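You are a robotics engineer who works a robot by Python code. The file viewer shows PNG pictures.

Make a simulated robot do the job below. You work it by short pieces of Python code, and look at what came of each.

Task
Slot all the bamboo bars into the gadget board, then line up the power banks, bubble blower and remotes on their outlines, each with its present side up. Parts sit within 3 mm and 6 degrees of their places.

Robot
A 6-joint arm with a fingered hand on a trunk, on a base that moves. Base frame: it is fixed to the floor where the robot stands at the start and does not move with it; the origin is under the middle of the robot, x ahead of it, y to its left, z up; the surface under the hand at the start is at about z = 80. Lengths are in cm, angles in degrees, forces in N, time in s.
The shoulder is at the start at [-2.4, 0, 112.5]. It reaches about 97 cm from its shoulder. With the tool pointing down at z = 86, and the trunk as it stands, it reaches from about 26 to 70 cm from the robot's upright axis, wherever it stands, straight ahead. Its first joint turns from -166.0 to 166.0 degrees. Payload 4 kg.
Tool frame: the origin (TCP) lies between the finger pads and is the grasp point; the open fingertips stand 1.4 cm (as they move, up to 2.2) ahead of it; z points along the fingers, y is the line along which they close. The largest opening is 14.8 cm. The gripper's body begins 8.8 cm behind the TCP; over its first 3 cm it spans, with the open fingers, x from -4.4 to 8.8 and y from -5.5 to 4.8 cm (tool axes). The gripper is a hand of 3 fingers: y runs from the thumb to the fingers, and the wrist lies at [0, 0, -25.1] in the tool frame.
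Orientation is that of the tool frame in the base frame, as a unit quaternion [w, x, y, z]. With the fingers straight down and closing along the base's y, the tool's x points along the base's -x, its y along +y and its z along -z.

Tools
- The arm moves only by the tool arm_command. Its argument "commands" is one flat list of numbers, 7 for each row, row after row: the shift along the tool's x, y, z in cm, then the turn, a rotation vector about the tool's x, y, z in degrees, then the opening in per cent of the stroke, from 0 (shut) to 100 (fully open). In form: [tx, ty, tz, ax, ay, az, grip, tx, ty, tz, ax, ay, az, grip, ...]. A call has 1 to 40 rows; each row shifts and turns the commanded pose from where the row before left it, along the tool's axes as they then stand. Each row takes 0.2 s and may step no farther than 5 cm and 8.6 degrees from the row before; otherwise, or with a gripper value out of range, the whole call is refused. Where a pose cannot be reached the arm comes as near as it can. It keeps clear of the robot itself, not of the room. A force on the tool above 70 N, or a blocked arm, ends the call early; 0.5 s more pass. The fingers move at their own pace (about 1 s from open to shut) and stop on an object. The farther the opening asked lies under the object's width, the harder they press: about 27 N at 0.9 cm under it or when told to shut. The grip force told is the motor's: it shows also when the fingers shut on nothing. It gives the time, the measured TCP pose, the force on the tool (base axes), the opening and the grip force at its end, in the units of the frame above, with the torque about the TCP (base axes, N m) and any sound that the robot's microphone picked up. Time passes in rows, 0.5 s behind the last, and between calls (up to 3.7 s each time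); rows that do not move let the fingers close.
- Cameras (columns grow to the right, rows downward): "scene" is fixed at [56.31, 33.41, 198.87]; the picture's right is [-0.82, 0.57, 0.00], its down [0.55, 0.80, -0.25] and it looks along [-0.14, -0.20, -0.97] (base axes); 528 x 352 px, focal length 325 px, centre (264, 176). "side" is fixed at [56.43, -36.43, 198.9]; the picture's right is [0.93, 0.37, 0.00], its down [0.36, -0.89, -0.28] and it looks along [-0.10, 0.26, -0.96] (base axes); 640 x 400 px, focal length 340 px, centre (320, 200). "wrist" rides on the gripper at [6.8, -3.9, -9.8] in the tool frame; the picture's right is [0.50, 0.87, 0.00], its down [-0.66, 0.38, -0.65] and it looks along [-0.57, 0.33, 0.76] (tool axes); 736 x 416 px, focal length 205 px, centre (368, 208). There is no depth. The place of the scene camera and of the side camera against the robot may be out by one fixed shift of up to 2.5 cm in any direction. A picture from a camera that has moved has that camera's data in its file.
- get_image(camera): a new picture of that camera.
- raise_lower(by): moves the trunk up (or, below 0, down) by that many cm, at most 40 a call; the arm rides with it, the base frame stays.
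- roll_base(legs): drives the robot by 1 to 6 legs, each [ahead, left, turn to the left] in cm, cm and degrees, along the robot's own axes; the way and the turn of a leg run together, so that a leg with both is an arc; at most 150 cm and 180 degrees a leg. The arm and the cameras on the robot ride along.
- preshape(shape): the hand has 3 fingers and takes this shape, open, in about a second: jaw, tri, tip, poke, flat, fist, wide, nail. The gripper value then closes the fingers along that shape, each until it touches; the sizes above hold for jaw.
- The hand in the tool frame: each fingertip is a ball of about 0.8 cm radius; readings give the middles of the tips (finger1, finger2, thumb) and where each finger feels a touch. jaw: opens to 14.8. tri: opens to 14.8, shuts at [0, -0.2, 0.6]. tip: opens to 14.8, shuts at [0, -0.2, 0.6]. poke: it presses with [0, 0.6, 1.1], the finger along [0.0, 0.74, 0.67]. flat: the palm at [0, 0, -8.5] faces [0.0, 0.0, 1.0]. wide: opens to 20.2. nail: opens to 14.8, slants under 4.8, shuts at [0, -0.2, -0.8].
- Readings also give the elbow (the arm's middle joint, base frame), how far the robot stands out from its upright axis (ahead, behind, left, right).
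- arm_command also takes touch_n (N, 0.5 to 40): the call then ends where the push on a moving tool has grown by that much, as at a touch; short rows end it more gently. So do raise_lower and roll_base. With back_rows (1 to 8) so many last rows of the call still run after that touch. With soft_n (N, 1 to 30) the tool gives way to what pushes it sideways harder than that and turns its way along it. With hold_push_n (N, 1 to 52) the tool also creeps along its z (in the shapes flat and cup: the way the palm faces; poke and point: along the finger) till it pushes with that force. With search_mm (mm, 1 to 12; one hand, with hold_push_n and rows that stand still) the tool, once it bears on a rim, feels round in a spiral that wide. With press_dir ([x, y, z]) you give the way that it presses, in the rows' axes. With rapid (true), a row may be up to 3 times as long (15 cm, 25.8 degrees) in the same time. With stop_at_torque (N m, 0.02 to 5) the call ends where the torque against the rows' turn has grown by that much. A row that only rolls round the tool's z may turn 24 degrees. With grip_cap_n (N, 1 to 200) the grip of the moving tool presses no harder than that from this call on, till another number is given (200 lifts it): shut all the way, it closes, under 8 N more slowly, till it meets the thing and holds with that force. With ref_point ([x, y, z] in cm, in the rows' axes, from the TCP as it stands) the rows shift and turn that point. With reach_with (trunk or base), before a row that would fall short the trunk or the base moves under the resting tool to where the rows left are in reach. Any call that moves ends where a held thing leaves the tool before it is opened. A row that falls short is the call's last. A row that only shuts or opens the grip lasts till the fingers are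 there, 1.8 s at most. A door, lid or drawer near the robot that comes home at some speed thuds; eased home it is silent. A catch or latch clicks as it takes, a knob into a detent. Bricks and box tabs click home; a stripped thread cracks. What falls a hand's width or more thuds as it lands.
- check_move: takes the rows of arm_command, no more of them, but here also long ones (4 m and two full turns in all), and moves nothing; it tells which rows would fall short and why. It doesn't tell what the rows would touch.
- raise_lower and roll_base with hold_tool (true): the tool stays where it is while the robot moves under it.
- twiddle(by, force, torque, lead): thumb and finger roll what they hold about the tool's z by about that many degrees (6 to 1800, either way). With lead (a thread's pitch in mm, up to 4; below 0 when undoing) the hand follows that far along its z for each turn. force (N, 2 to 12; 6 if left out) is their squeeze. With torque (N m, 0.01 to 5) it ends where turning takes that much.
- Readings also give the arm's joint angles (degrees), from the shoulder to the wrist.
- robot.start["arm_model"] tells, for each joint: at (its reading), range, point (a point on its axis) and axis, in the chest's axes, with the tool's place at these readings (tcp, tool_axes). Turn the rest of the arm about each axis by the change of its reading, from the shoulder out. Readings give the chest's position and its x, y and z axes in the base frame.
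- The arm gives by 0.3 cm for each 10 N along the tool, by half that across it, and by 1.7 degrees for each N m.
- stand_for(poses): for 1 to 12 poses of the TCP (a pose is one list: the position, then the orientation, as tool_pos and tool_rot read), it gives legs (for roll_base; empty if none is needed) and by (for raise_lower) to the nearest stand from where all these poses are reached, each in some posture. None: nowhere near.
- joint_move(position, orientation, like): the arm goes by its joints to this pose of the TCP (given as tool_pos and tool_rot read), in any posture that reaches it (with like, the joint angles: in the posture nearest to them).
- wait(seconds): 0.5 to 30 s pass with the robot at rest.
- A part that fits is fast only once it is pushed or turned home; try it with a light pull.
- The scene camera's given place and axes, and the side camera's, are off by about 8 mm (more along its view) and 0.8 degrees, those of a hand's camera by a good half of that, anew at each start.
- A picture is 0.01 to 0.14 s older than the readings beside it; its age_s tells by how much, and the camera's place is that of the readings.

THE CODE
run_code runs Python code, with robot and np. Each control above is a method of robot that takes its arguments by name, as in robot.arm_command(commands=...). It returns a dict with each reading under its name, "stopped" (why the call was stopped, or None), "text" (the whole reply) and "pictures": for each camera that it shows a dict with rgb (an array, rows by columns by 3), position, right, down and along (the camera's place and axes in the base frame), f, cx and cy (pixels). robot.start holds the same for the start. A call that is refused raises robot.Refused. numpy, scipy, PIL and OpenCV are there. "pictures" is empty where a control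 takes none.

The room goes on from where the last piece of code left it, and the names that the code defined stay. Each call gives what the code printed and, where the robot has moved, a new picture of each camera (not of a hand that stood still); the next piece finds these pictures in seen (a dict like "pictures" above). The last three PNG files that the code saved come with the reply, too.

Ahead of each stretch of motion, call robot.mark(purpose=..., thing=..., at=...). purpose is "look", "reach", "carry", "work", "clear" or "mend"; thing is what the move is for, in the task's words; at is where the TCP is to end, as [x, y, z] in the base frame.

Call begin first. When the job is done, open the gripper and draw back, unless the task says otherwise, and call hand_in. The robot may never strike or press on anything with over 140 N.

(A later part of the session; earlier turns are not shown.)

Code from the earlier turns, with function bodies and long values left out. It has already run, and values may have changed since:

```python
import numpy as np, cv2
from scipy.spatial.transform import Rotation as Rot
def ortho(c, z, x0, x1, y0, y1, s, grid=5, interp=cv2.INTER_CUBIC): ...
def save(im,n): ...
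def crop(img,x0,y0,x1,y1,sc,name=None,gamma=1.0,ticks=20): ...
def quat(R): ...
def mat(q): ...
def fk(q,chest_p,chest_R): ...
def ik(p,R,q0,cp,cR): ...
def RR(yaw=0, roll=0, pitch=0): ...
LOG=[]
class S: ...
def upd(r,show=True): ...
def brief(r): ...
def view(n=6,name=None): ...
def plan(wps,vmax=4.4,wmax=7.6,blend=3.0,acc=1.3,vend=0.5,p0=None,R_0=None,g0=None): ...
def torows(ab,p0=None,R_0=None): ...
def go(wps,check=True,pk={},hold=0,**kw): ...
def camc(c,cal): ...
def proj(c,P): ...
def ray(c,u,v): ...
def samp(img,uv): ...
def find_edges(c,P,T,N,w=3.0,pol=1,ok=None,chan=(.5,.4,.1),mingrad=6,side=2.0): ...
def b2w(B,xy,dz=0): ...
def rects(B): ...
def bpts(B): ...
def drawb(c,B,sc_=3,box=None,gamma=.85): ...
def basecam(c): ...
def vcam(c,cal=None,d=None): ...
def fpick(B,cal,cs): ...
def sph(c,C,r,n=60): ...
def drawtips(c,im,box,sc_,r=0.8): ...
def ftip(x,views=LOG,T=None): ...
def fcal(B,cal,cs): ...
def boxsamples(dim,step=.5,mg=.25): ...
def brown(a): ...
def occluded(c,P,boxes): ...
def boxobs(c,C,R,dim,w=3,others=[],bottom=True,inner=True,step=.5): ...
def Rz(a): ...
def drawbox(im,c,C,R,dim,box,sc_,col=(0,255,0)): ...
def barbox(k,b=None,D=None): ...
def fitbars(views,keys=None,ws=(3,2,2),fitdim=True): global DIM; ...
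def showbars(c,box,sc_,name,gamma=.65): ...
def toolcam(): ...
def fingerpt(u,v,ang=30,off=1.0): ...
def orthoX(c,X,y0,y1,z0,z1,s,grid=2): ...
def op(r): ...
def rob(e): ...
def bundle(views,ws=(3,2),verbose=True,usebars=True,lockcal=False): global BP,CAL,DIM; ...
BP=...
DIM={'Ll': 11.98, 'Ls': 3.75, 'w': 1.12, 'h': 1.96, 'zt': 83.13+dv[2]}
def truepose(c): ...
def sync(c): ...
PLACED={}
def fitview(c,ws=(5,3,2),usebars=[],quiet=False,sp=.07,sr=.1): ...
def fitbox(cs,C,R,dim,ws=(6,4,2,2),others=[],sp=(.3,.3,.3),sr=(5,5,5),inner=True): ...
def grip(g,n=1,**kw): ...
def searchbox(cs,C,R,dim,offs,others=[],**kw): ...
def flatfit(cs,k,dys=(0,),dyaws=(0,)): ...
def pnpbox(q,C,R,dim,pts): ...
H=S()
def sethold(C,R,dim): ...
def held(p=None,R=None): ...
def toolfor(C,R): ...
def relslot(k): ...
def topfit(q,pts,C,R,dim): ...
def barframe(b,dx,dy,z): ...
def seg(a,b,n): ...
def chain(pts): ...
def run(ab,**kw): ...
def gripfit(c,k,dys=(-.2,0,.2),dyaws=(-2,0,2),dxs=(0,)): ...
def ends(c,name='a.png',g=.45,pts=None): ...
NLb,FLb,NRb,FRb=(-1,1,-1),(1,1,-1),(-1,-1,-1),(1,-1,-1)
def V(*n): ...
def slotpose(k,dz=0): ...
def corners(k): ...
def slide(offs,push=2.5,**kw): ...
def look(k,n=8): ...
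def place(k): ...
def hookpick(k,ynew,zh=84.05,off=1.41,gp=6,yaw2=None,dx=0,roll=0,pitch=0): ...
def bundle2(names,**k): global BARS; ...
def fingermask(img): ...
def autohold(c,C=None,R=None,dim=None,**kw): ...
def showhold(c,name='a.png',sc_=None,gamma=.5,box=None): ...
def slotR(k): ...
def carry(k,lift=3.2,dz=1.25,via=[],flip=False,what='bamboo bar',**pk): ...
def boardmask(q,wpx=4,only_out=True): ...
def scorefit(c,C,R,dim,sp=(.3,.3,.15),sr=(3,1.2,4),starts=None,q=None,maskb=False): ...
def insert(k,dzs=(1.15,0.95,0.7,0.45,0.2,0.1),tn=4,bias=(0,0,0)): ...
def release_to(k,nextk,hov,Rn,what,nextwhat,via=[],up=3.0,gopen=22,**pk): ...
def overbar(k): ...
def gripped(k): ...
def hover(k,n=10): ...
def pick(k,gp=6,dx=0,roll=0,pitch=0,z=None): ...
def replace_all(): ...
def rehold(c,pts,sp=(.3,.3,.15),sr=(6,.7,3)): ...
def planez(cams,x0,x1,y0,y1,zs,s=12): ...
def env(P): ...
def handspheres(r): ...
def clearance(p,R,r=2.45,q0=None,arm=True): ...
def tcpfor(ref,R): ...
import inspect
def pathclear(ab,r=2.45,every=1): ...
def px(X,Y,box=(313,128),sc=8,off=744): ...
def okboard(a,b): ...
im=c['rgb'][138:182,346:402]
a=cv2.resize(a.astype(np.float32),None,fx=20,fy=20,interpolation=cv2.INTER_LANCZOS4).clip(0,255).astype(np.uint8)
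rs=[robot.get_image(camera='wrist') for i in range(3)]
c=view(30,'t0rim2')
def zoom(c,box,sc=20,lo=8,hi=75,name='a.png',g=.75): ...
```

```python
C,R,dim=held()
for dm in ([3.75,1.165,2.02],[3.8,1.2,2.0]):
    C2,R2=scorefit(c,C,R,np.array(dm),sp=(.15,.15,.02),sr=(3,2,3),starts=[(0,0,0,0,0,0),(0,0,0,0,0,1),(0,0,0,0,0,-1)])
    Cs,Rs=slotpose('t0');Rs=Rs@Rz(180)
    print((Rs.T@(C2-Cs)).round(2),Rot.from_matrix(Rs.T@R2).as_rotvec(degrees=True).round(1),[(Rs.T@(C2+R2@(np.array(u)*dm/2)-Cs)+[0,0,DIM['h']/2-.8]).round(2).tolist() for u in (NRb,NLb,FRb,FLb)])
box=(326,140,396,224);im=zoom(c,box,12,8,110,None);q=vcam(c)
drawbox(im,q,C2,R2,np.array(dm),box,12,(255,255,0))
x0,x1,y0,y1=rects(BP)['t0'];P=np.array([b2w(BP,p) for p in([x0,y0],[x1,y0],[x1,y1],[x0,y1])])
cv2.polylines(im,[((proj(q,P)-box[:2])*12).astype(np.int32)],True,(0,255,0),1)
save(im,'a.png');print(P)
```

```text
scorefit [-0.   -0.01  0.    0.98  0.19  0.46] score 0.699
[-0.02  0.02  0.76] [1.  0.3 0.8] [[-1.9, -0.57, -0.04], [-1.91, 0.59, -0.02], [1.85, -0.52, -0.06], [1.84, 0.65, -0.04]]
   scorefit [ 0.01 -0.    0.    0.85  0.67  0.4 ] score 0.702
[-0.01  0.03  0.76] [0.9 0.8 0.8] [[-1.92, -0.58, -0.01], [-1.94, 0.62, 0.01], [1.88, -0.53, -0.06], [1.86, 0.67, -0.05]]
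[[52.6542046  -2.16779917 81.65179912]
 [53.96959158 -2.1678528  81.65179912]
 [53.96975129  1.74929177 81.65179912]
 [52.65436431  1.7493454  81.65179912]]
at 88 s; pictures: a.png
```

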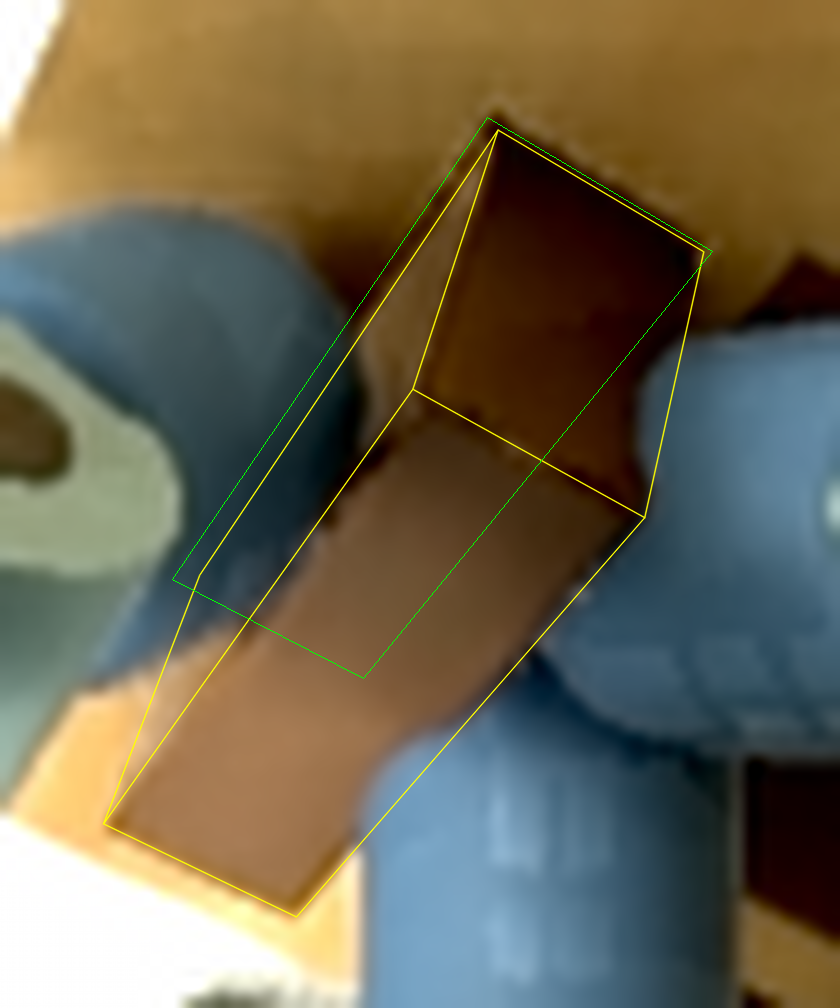

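```python
sethold(C2,R2,dim)
c=insert('t0',dzs=(0.98,0.95,0.8,0.65,0.5,0.35,0.3),tn=4,bias=(0,-.005,-.1))
```

```text
t 89.4 stop stopped in row 6: the force on the tool changed by as much as was asked; the commanded pose now lies on the row's line, as far along as the tool got | p [54.12, 0.39, 83.82] rv [-13.8  -5.7 -90.4] F [0.4, 0.3, 2.1] M [0.01, -0.03, -0.02] gap 1.69 gf 7.6
    {'fingertips': [[0.54, 0.67, 0.32], [-0.71, 0.69, 0.29], [-0.04, -1.67, 0.55]], 'touch': [[0.39, 0.31, 0.46], [-0.47, 0.27, 0.28], [0.03, -1.15, 0.53]], 'joint angles': [4.7, 40.5, 0.0, 97.9, -19.2, 39.8, 11.7], "joints allow a turn about the tool's z of": [160.0, -180.0], 'robot x, y, heading': [6.33, 9.77, 0.0], 'chest position': [0.65, 10.11, 112.89], 'stopped in row 6': "the force on the tool changed by as much as was asked; the commanded pose now lies on the row's line, as far along as the tool got"}
    rows 7 err [0.24 0.02 0.53]
   view n 59 med 0.39 d [-0.21 -0.02  0.04 -0.22 -0.03  0.01]
   pose [53.87  0.36 83.79] [-14.01  -5.92 -90.39]
   bar in slot axes [ 0.   -0.01  0.79] [ 0.3  0.2 -0.3]
   tips z [83.3, 83.6, 83.41]
at 89 s; pictures: scene, wrist, side, a.png
```

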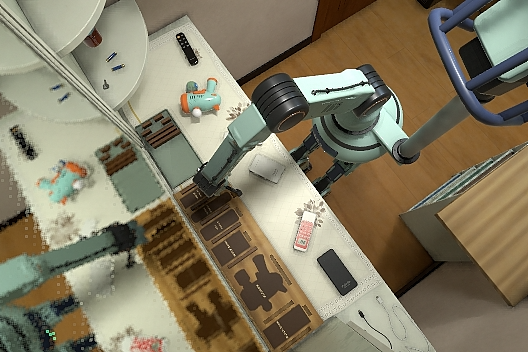

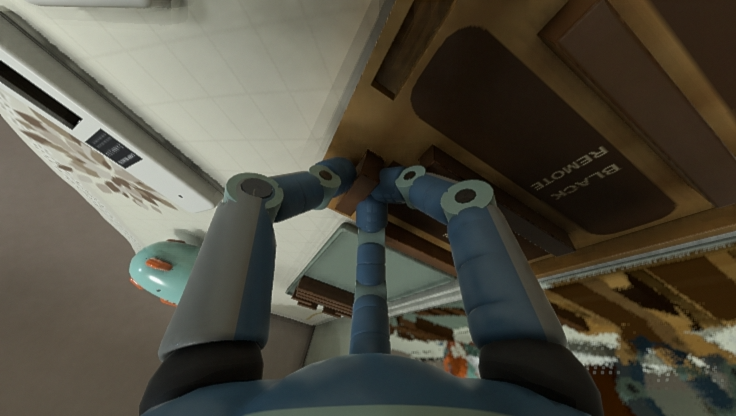

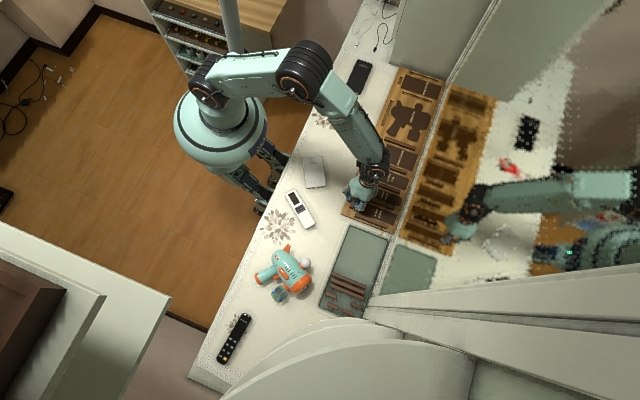

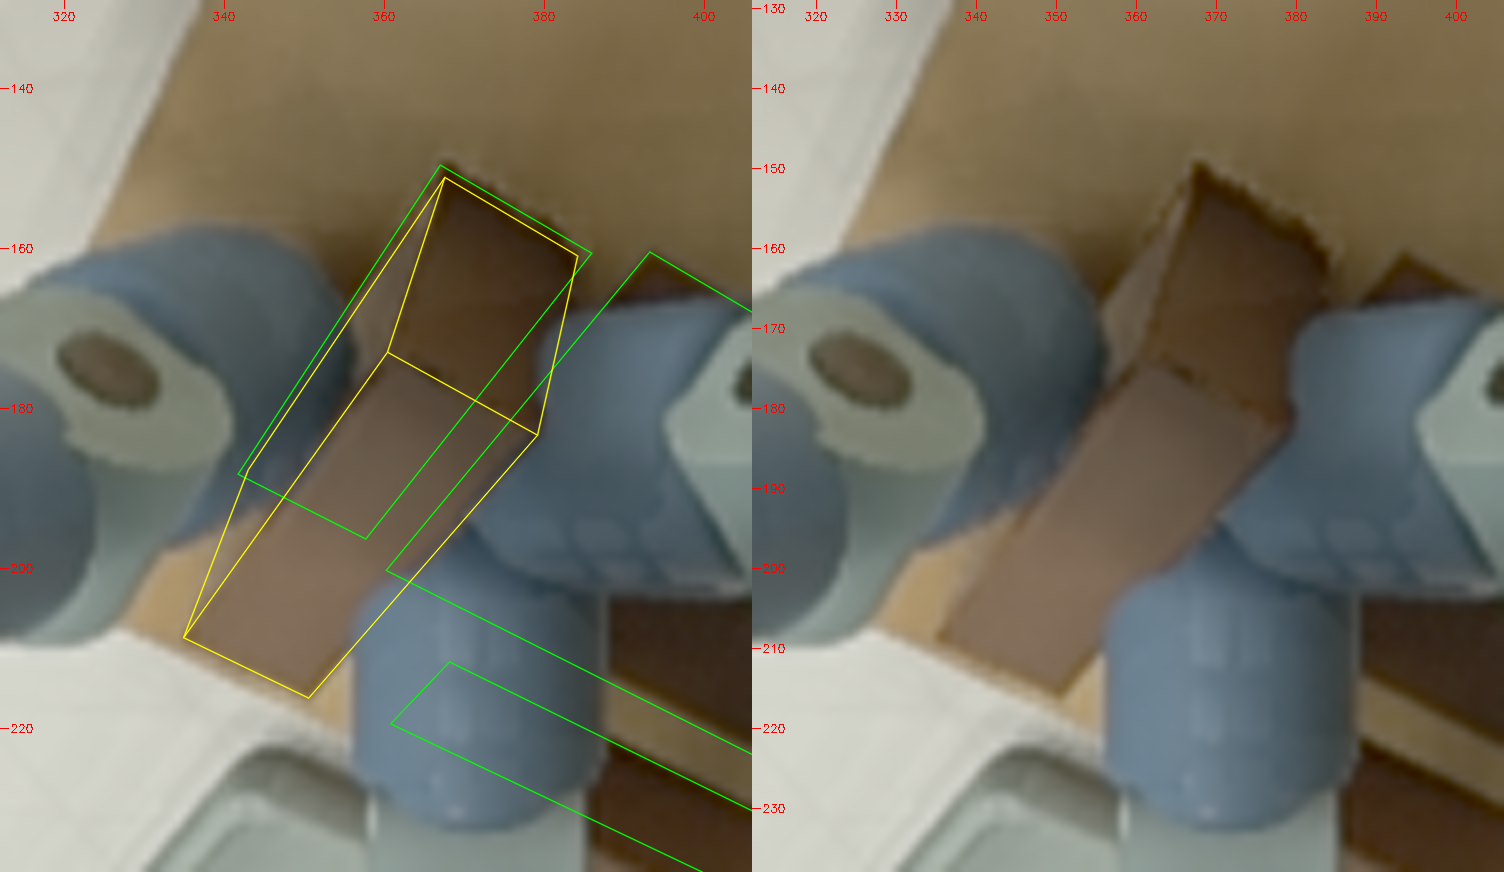

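```python
r=robot.wait(seconds=1.0);print(r['text'])
vs=[v for v in LOG if v.get('name') in ('overs0','overs1','ins0','ins1')];print([v.get('name') for v in LOG])
```

```text
time_s: 90.4
tool_pos: [54.12, 0.39, 83.81]
tool_rot: [0.045, 0.708, 0.697, -0.108]
contact_force: [-0.3, 0.4, 2.6]
mean force: [0.2, 0.07, 1.77]
moment: [0.01, -0.03, -0.02]
finger_gap: 1.69
finger_force: 7.4
shape: jaw
fingertips: [[0.54, 0.67, 0.32], [-0.71, 0.69, 0.29], [-0.04, -1.67, 0.55]]
touch: [[0.38, 0.3, 0.33], [-0.52, 0.28, 0.32], [0.08, -1.11, 0.5]]
joint angles: [4.7, 40.5, 0.0, 97.9, -19.2, 39.9, 11.7]
elbow: [33.95, 8.07, 134.75]
trunk travel left (down, up): [-27.5, 4.2]
robot x, y, heading: [6.33, 9.77, 0.0]
stands out: [55.6, 27.8, 35.1, 26.0]
chest position: [0.66, 10.11, 112.89]
chest axes: [[0.9912, 0.0, -0.1321], [0.0, 1.0, 0.0], [0.1321, 0.0, 0.9912]]
['start', 'afterbase', 'in1', 'overL1', 'atL1', 'gripL1', 'gripL1b', 'liftL1', 'overs0', 'ins0', 'ins0b', 'afters0', 'overL2', 'gripL2', 'overs1', 'overs1b', 'ins1', 'ins1', 'ins1', 'rel1', 'overL3', 'gripL3', 'overs2', 'ins2', 'overL4', 'gripL4', 'overs3', 'ins3', 'overL5', 'gripL5', 'overs4', 'ins4', 'overS1', 'gripS1', 'overt0', 'int0', 'int0', 't0rim', 'int0', 't0rim2', 'int0']
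at 90 s; pictures: scene, wrist, side
```

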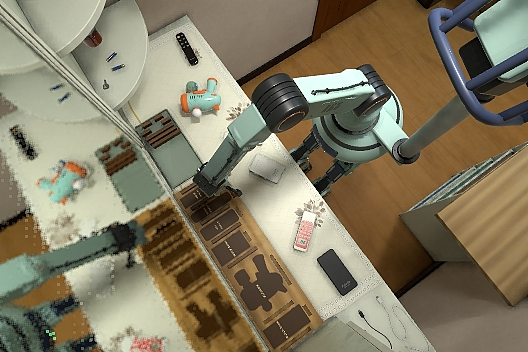

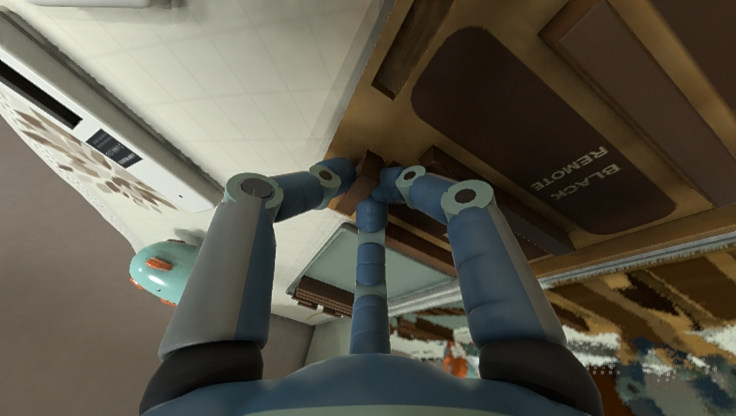

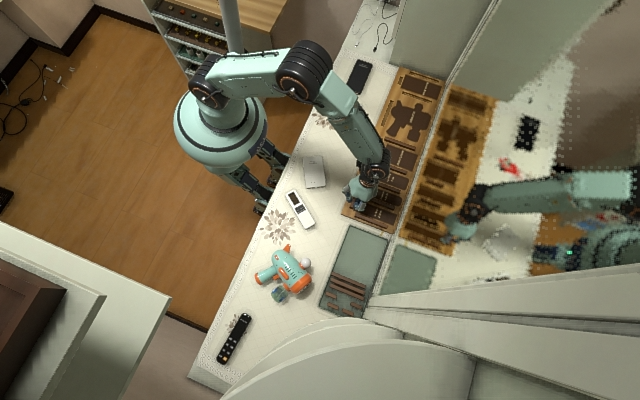

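```python
ims=[]
for nm in ('overs0','afters0','overs1b','overs2'):
    v=V(nm)[0];q=vcam(v)
    x0,x1,y0,y1=rects(BP)['t0']
    im=ortho(q,BP['z'],51.8,54.8,-3.0,2.6,130,grid=0)
    im=(np.clip(im/ np.percentile(im,97),0,1)**.7*255).astype(np.uint8).copy()
    P=np.array([b2w(BP,p) for p in([x0,y0],[x1,y0],[x1,y1],[x0,y1])])
    uv=np.stack([(2.6-P[:,1])*130,(54.8-P[:,0])*130],1)
    for a in uv: cv2.drawMarker(im,tuple(int(x) for x in a),(0,255,0),cv2.MARKER_CROSS,40,1)
    ims.append(im);print(nm,q['position'].round(1))
save(np.vstack([np.hstack(ims[:2]),np.hstack(ims[2:])]),'a.png')
```

```text
overs0 [54.9 -2.5 93.8]
afters0 [55.3 -3.  96. ]
overs1b [53.5  5.3 93. ]
code85:6: RuntimeWarning: invalid value encountered in divide
  im=(np.clip(im/ np.percentile(im,97),0,1)**.7*255).astype(np.uint8).copy()
code85:6: RuntimeWarning: invalid value encountered in cast
  im=(np.clip(im/ np.percentile(im,97),0,1)**.7*255).astype(np.uint8).copy()
overs2 [55.3  7.2 94.3]
at 90 s; pictures: a.png
```

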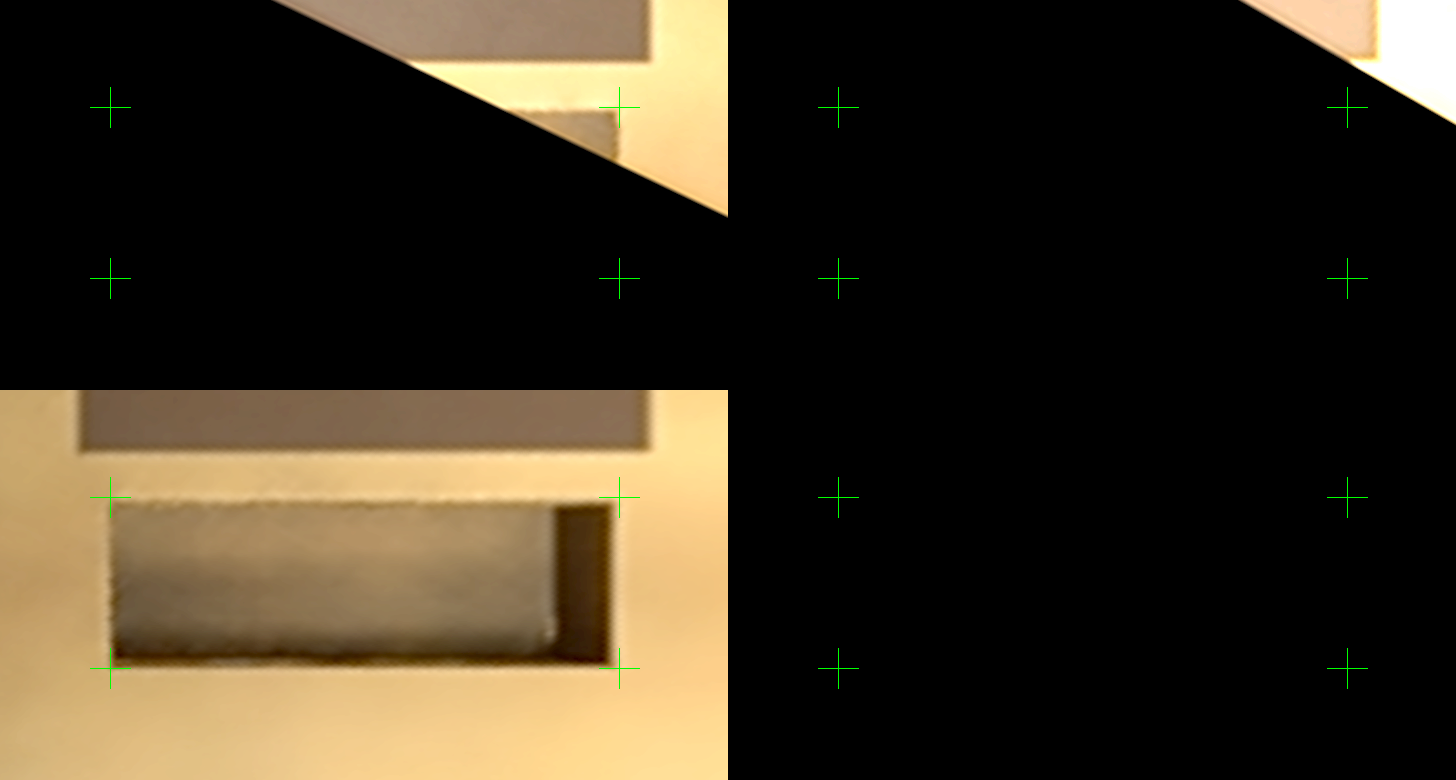

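```python
def slotaxes(k,flip=None):
    Cs,Rs=slotpose(k)
    if flip is None: flip=(held()[1].T@Rs)[0,0]<0
    if flip: Rs=Rs@Rz(180)
    O=Cs.copy();O[2]=BP['z'];return O,Rs
def tiltpose(k,cx,cy,cz,th,ph,flip=None,sx=-1,sy=-1):
    # the bar's lowest corner (end sx, side sy) at gaps cx,cy from the slot's walls and cz over the board
    O,Rs=slotaxes(k,flip);long=H.dim[0]>8;Lb=12. if long else 3.8
    Rb=Rs@Rot.from_euler('yx',[sx*th,-sy*ph],degrees=True).as_matrix()
    P=O+Rs@[sx*(Lb/2+.05-cx),sy*(.65-cy),cz]
    return toolfor(P-Rb@[sx*Lb/2,sy*.6,-1.0],Rb)
def tiltin(k,steps,tn=6,**kw):
    pts=[]
    for s_ in steps:
        p,R=tiltpose(k,*s_[:5],**kw);pts.append((p,R,None,s_[5]))
    r=run(chain(pts),touch_n=tn);return look(k)
def gaps(k,sx=-1,sy=-1):
    O,Rs=slotaxes(k);C,R,dim=held();Lb=12. if dim[0]>8 else 3.8
    print('   corners (x,y,z in slot; walls at %.2f, .65)'%(Lb/2+.05),[(Rs.T@(C+R@(np.array(u)*[Lb/2,.6,1.])-O)).round(2).tolist() for u in (NRb,NLb,FRb,FLb)])
p,R=tiltpose('t0',.2,.11,.08,6,6);O,Rs=slotaxes('t0');C,Rb,_=held(p,R)
print(NRb,[(Rs.T@(C+Rb@(np.array(u)*[1.9,.6,1.])-O)).round(2).tolist() for u in (NRb,NLb,FRb,FLb)])
z=[(Rs.T@(C+Rb@(np.array(u)*[1.9,.6,1.])-O))[2] for u in (NRb,NLb,FRb,FLb)]
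assert np.argmin(z)==0
robot.mark(purpose='carry',thing='short bamboo bar',at=[53.9,0.4,83.3])
c=tiltin('t0',[(.1,.07,.14,2,2,1),(.2,.1,.08,6,5,2),(.2,.1,-.08,6,5,1),(.12,.01,-.14,6,4,1),(0,.02,-.25,6,2,2),(-.02,.04,-.32,4,0,2),(.03,.05,-.42,2,0,1),(.05,.05,-.5,0,0,2)])
gaps('t0')
```

```text
(-1, -1, -1) [[-1.75, -0.54, 0.08], [-1.75, 0.65, 0.21], [2.03, -0.58, 0.48], [2.03, 0.61, 0.6]]
t 92.7 stop stopped in row 9: the force on the tool changed by as much as was asked; the commanded pose now lies on the row's line, as far along as the tool got | p [53.92, 0.75, 83.95] rv [-16.9 -12.4 -90.3] F [-0.2, -1.9, 3.6] M [0.05, -0.06, 0.01] gap 1.68 gf 8.1
    {'fingertips': [[0.54, 0.67, 0.32], [-0.71, 0.69, 0.29], [-0.04, -1.67, 0.55]], 'touch': [[0.41, 0.33, 0.54], [-0.5, 0.3, 0.32], [0.03, -1.06, 0.5]], 'joint angles': [1.5, 39.9, 0.0, 100.7, -30.7, 38.5, 25.1], "joints allow a turn about the tool's z of": [140.0, -190.0], 'robot x, y, heading': [6.33, 9.77, 0.0], 'chest position': [0.66, 10.11, 112.89], 'stopped in row 9': "the force on the tool changed by as much as was asked; the commanded pose now lies on the row's line, as far along as the tool got"}
    rows 12 err [0.04 0.38 0.67]
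   view n 53 med 0.13 d [-0.18 -0.13 -0.03 -0.04  0.07  0.02]
   pose [53.69  0.55 83.99] [-17.01 -12.43 -90.21]
   bar in slot axes [-0.07 -0.15  1.03] [ 2.5 -5.9 -0. ]
   tips z [83.48, 83.91, 83.56]
   corners (x,y,z in slot; walls at 1.95, .65) [[-1.85, -0.7, 0.03], [-1.86, 0.5, 0.08], [1.93, -0.71, 0.42], [1.92, 0.49, 0.47]]
at 93 s; pictures: scene, wrist, side, a.png
```

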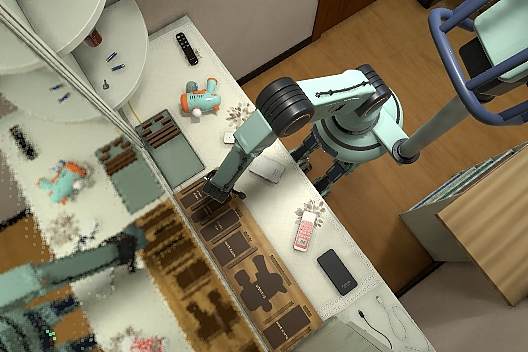

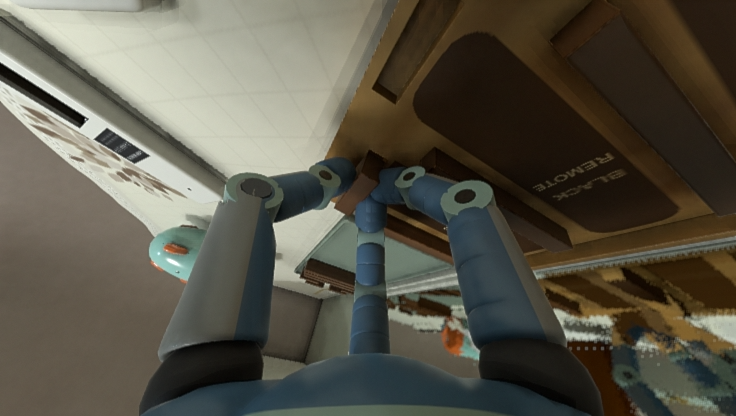

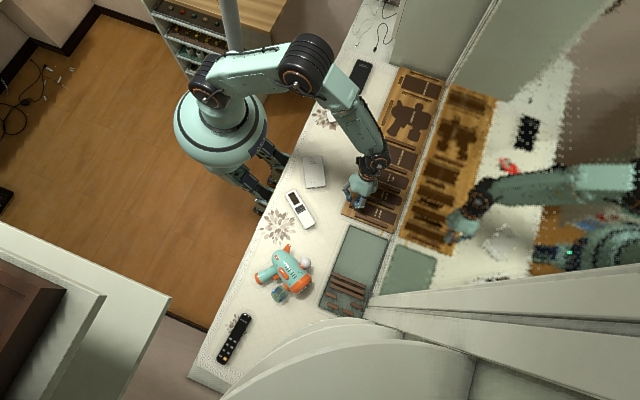

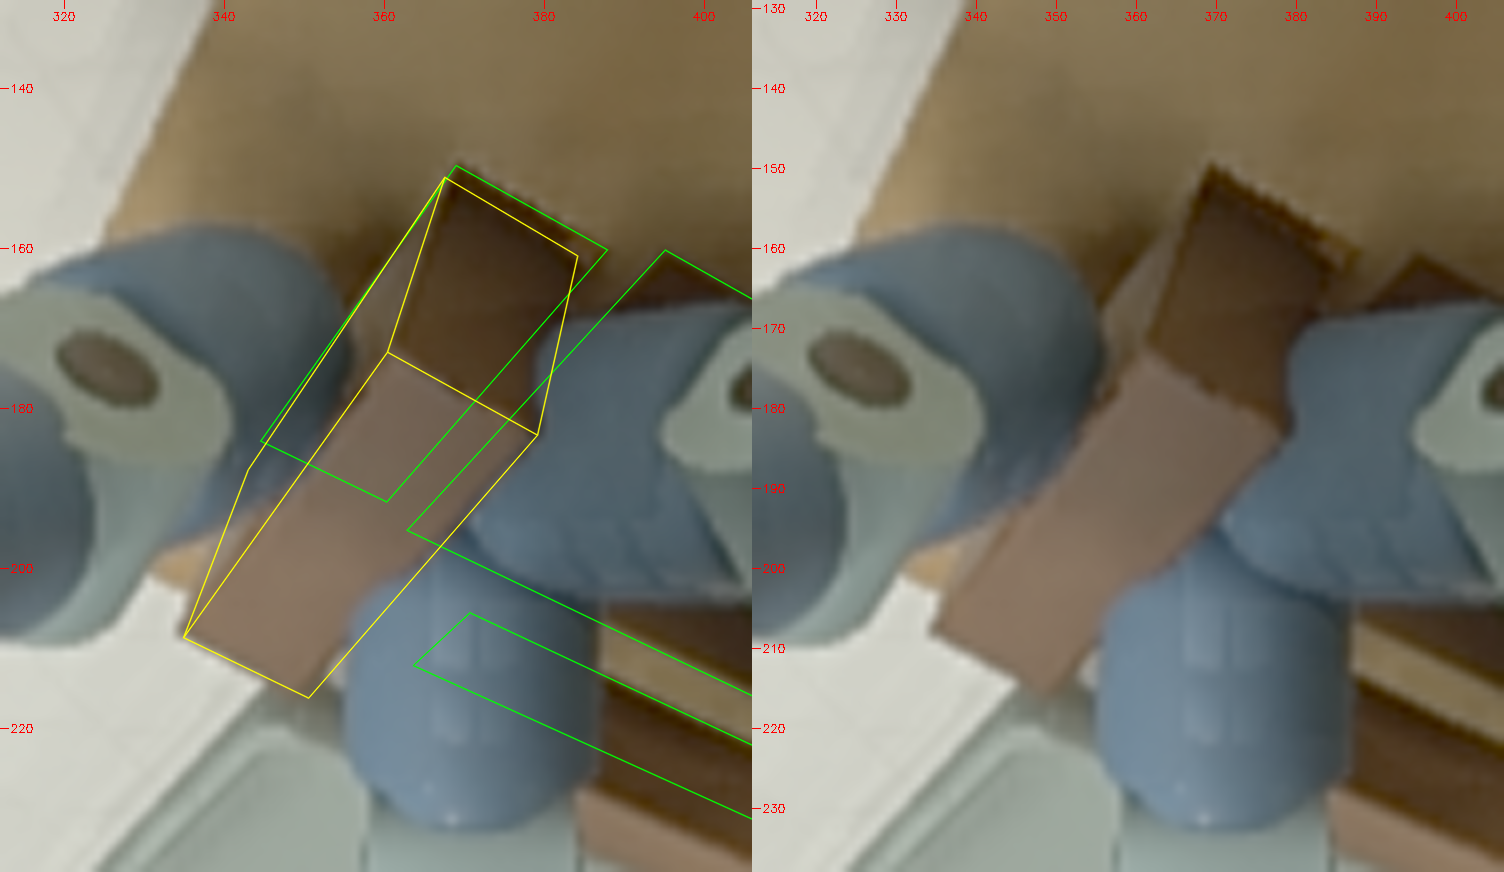

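```python
c=tiltin('t0',[(.16,.08,.14,6,5,1),(.2,.17,.1,6,9,2),(.2,.17,-.08,6,9,2)],tn=5)
gaps('t0')
```

```text
t 93.8 stop None | p [53.87, 0.71, 83.92] rv [-12.2 -17.3 -91.3] F [-0.5, 0.1, 1.0] M [0.02, 0.02, 0.01] gap 1.73 gf 7.8
    {'fingertips': [[0.75, 0.7, 0.3], [-0.71, 0.69, 0.29], [-0.04, -1.67, 0.55]], 'touch': [[0.56, 0.19, 0.32], [-0.49, 0.17, 0.31], [0.03, -1.15, 0.5]], 'joint angles': [1.7, 37.6, 0.0, 106.3, -38.2, 30.7, 34.2], "joints allow a turn about the tool's z of": [130.0, -200.0], 'robot x, y, heading': [6.33, 9.77, 0.0], 'chest position': [0.67, 10.11, 112.89]}
    rows 5 err [ 0.24  0.26 -0.06]
   view n 58 med 0.14 d [-0.23 -0.21  0.08 -0.02  0.06  0.01]
   pose [53.59  0.5  83.94] [-12.36 -17.25 -91.3 ]
   bar in slot axes [-0.02 -0.12  0.94] [ 8.6 -6.  -0.4]
   tips z [83.46, 83.93, 83.33]
   corners (x,y,z in slot; walls at 1.95, .65) [[-1.8, -0.54, -0.12], [-1.8, 0.65, 0.06], [1.98, -0.6, 0.27], [1.98, 0.59, 0.45]]
at 94 s; pictures: scene, wrist, side, a.png
```

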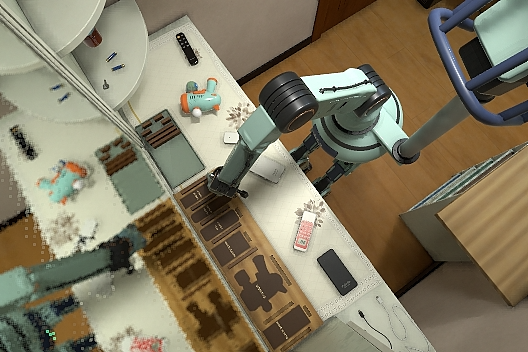

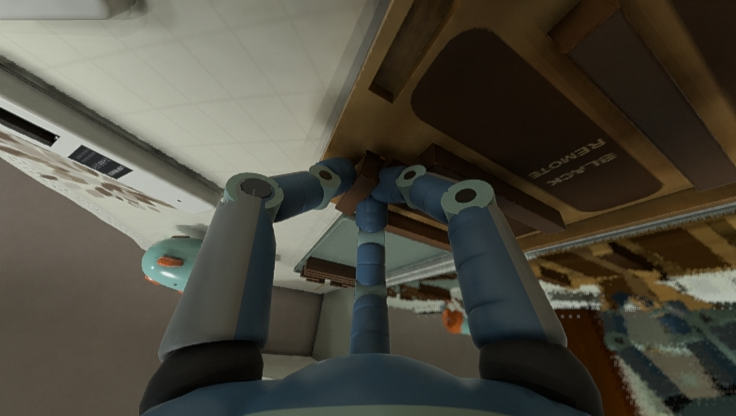

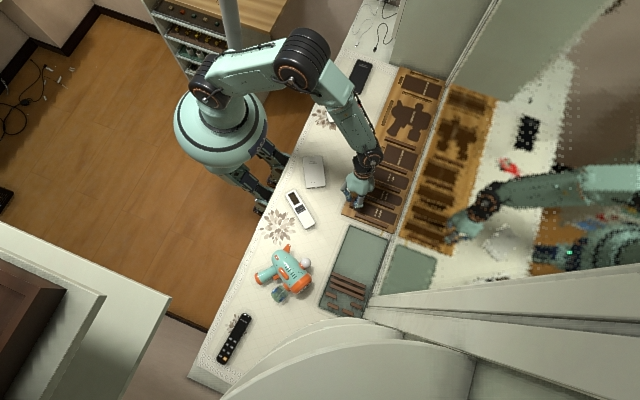

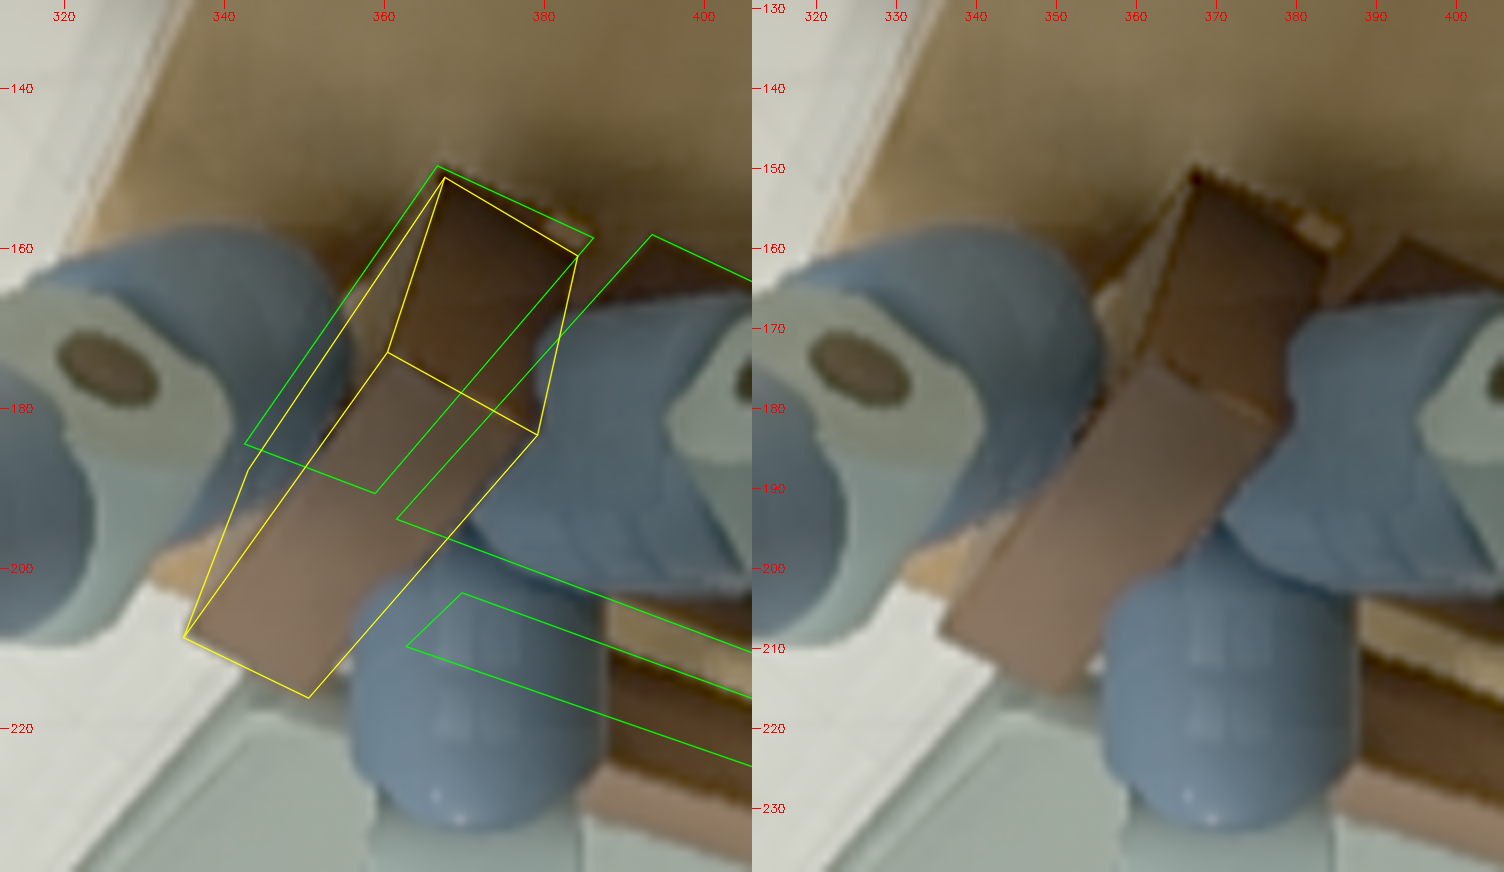

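```python
c=tiltin('t0',[(.08,0.01,-.17,6,8,1),(.02,.0,-.27,6,5,1),(-.01,.02,-.35,5,2,1),(-.01,.04,-.42,3.5,0,1),(.02,.05,-.5,1.5,0,1),(.05,.05,-.55,0,0,1)],tn=7)
gaps('t0')
```

```text
t 95.2 stop stopped in row 4: the force on the tool changed by as much as was asked; the commanded pose now lies on the row's line, as far along as the tool got | p [53.91, 0.65, 83.88] rv [-15.4 -12.9 -90.5] F [-0.5, 0.5, 2.7] M [0.08, -0.12, 0.04] gap 1.74 gf 7.9
    {'fingertips': [[0.59, 0.58, 0.25], [-0.68, 0.59, 0.26], [-0.03, -1.72, 0.64]], 'touch': [[0.37, 0.15, 0.46], [-0.43, 0.34, 0.39], [-0.06, -1.25, 0.52]], 'joint angles': [1.8, 39.4, 0.0, 101.8, -30.9, 36.6, 25.5], "joints allow a turn about the tool's z of": [140.0, -200.0], 'robot x, y, heading': [6.33, 9.77, 0.0], 'chest position': [0.65, 10.11, 112.89], 'stopped in row 4': "the force on the tool changed by as much as was asked; the commanded pose now lies on the row's line, as far along as the tool got"}
    rows 6 err [0.03 0.28 0.65]
   view n 58 med 0.15 d [-0.19 -0.16  0.03 -0.05  0.08  0.02]
   pose [53.7   0.51 83.92] [-15.57 -12.95 -90.4 ]
   bar in slot axes [-0.04 -0.11  0.95] [ 3.8 -5.3 -0. ]
   tips z [83.48, 83.87, 83.36]
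   corners (x,y,z in slot; walls at 1.95, .65) [[-1.84, -0.64, -0.05], [-1.84, 0.56, 0.03], [1.95, -0.65, 0.3], [1.95, 0.55, 0.38]]
at 95 s; pictures: scene, wrist, side, a.png
```

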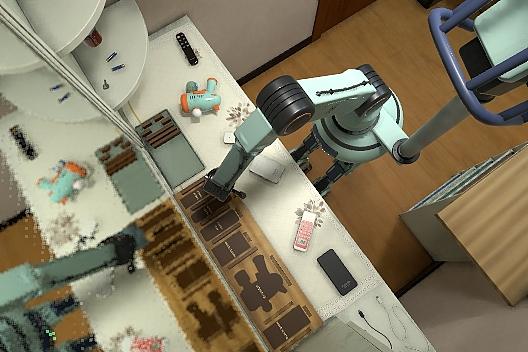

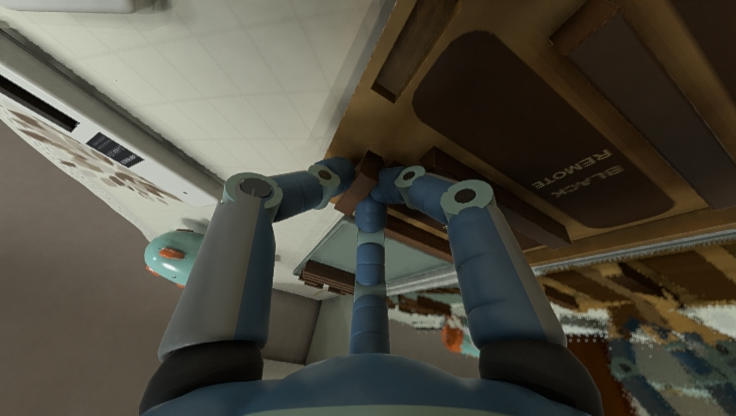

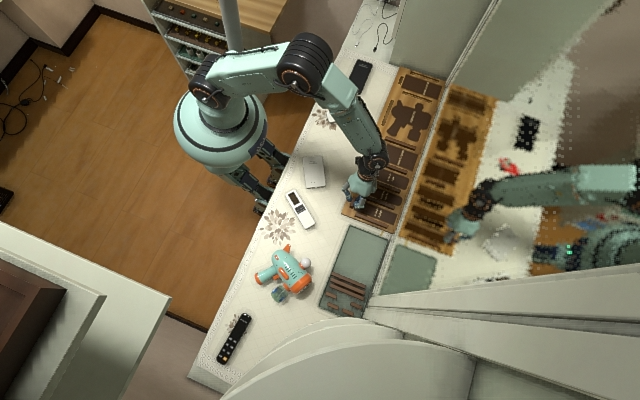

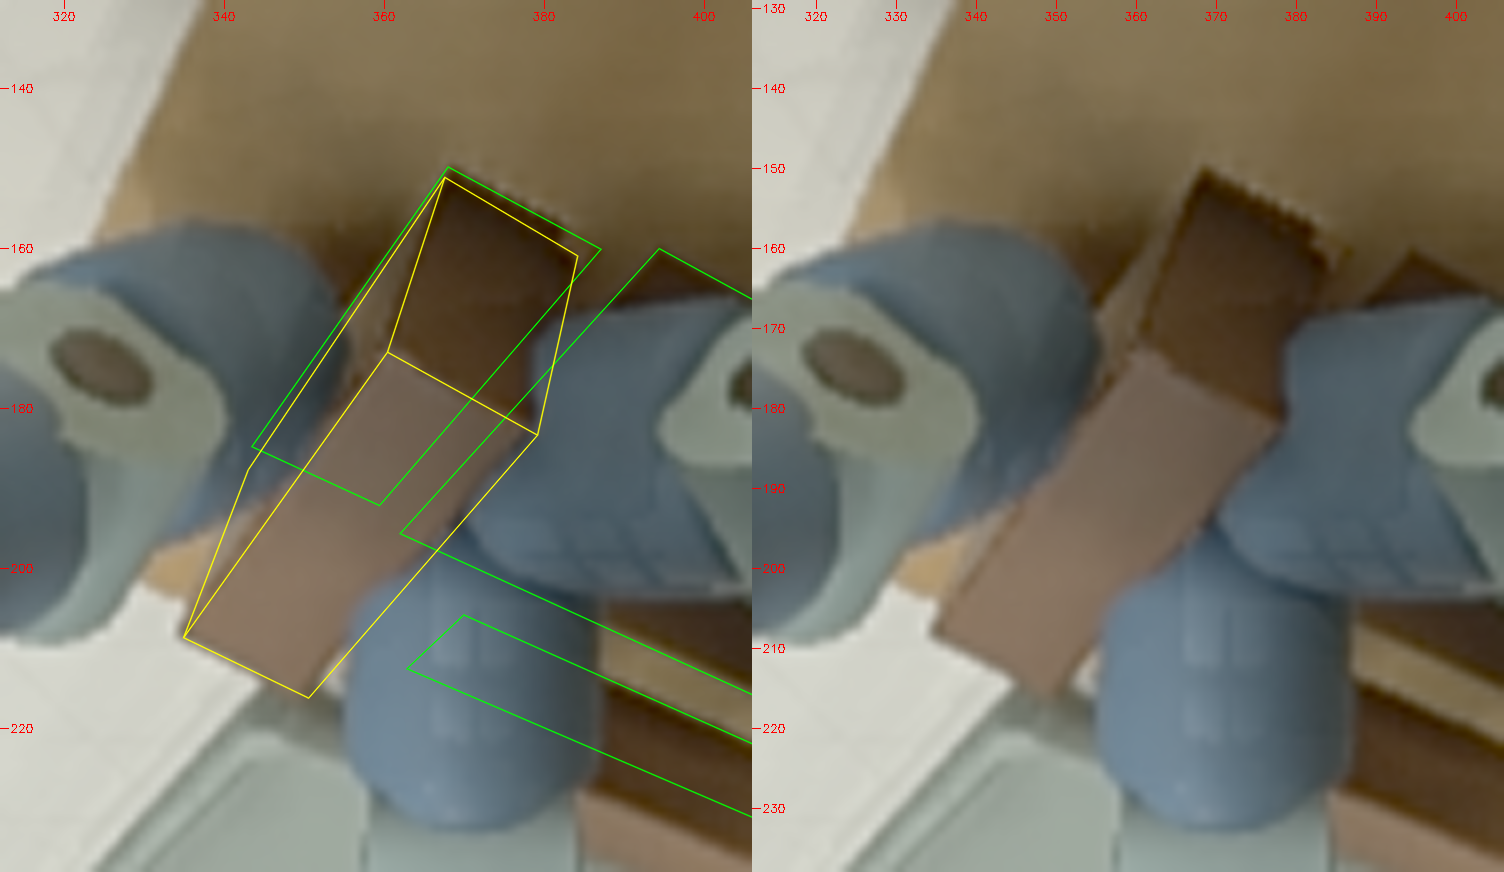

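```python
c=LOG[-1]
save(crop(c['rgb'],300,120,520,250,6,gamma=.45,ticks=10),'a.png')
q=vcam(c);box=(300,120,520,250);im=crop(c['rgb'],*box,6,gamma=.45,ticks=10)
C,R,dm=PLACED['s1'];drawbox(im,q,C,R,np.array(dm),box,6,(0,255,0))
tc=toolcam()
for t in c['tips']:
    u=(proj(tc,t)-box[:2])*6;cv2.circle(im,tuple(u.astype(int)),int(205*.8/np.linalg.norm(t-tc['position'])*6),(255,0,0),1)
save(im,'b.png')
def inplane(u,v,ang,side):
    e=np.array([np.cos(ang),np.sin(ang),0]);n=np.array([-e[1],e[0],0]);n=n*np.sign(n@tc['position'])
    d=ray(tc,u,v) if 'u' in inspect.signature(ray).parameters else ray(tc,(u,v))
    d=d[-1] if isinstance(d,tuple) else d
    t=(side-n@tc['position'])/(n@d);P=tc['position']+t*d;return (P@e).round(2),P[2].round(2)
for s_ in(.6,.8,1.0): print(s_,'DIP',inplane(408,175,np.radians(30),s_),'PIP',inplane(462,195,np.radians(30),s_),'thumb DIP',inplane(325.5,175,np.radians(270),s_),'PIP',inplane(255,188,np.radians(270),s_))
```

```text
0.6 DIP (np.float64(2.71), np.float64(-0.55)) PIP (np.float64(4.42), np.float64(-3.35)) thumb DIP (np.float64(2.76), np.float64(-0.57)) PIP (np.float64(5.06), np.float64(-3.31))
0.8 DIP (np.float64(2.74), np.float64(-0.86)) PIP (np.float64(4.39), np.float64(-3.56)) thumb DIP (np.float64(2.8), np.float64(-0.88)) PIP (np.float64(5.01), np.float64(-3.53))
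1.0 DIP (np.float64(2.78), np.float64(-1.16)) PIP (np.float64(4.36), np.float64(-3.77)) thumb DIP (np.float64(2.83), np.float64(-1.19)) PIP (np.float64(4.97), np.float64(-3.74))
at 95 s; pictures: a.png, b.png
```

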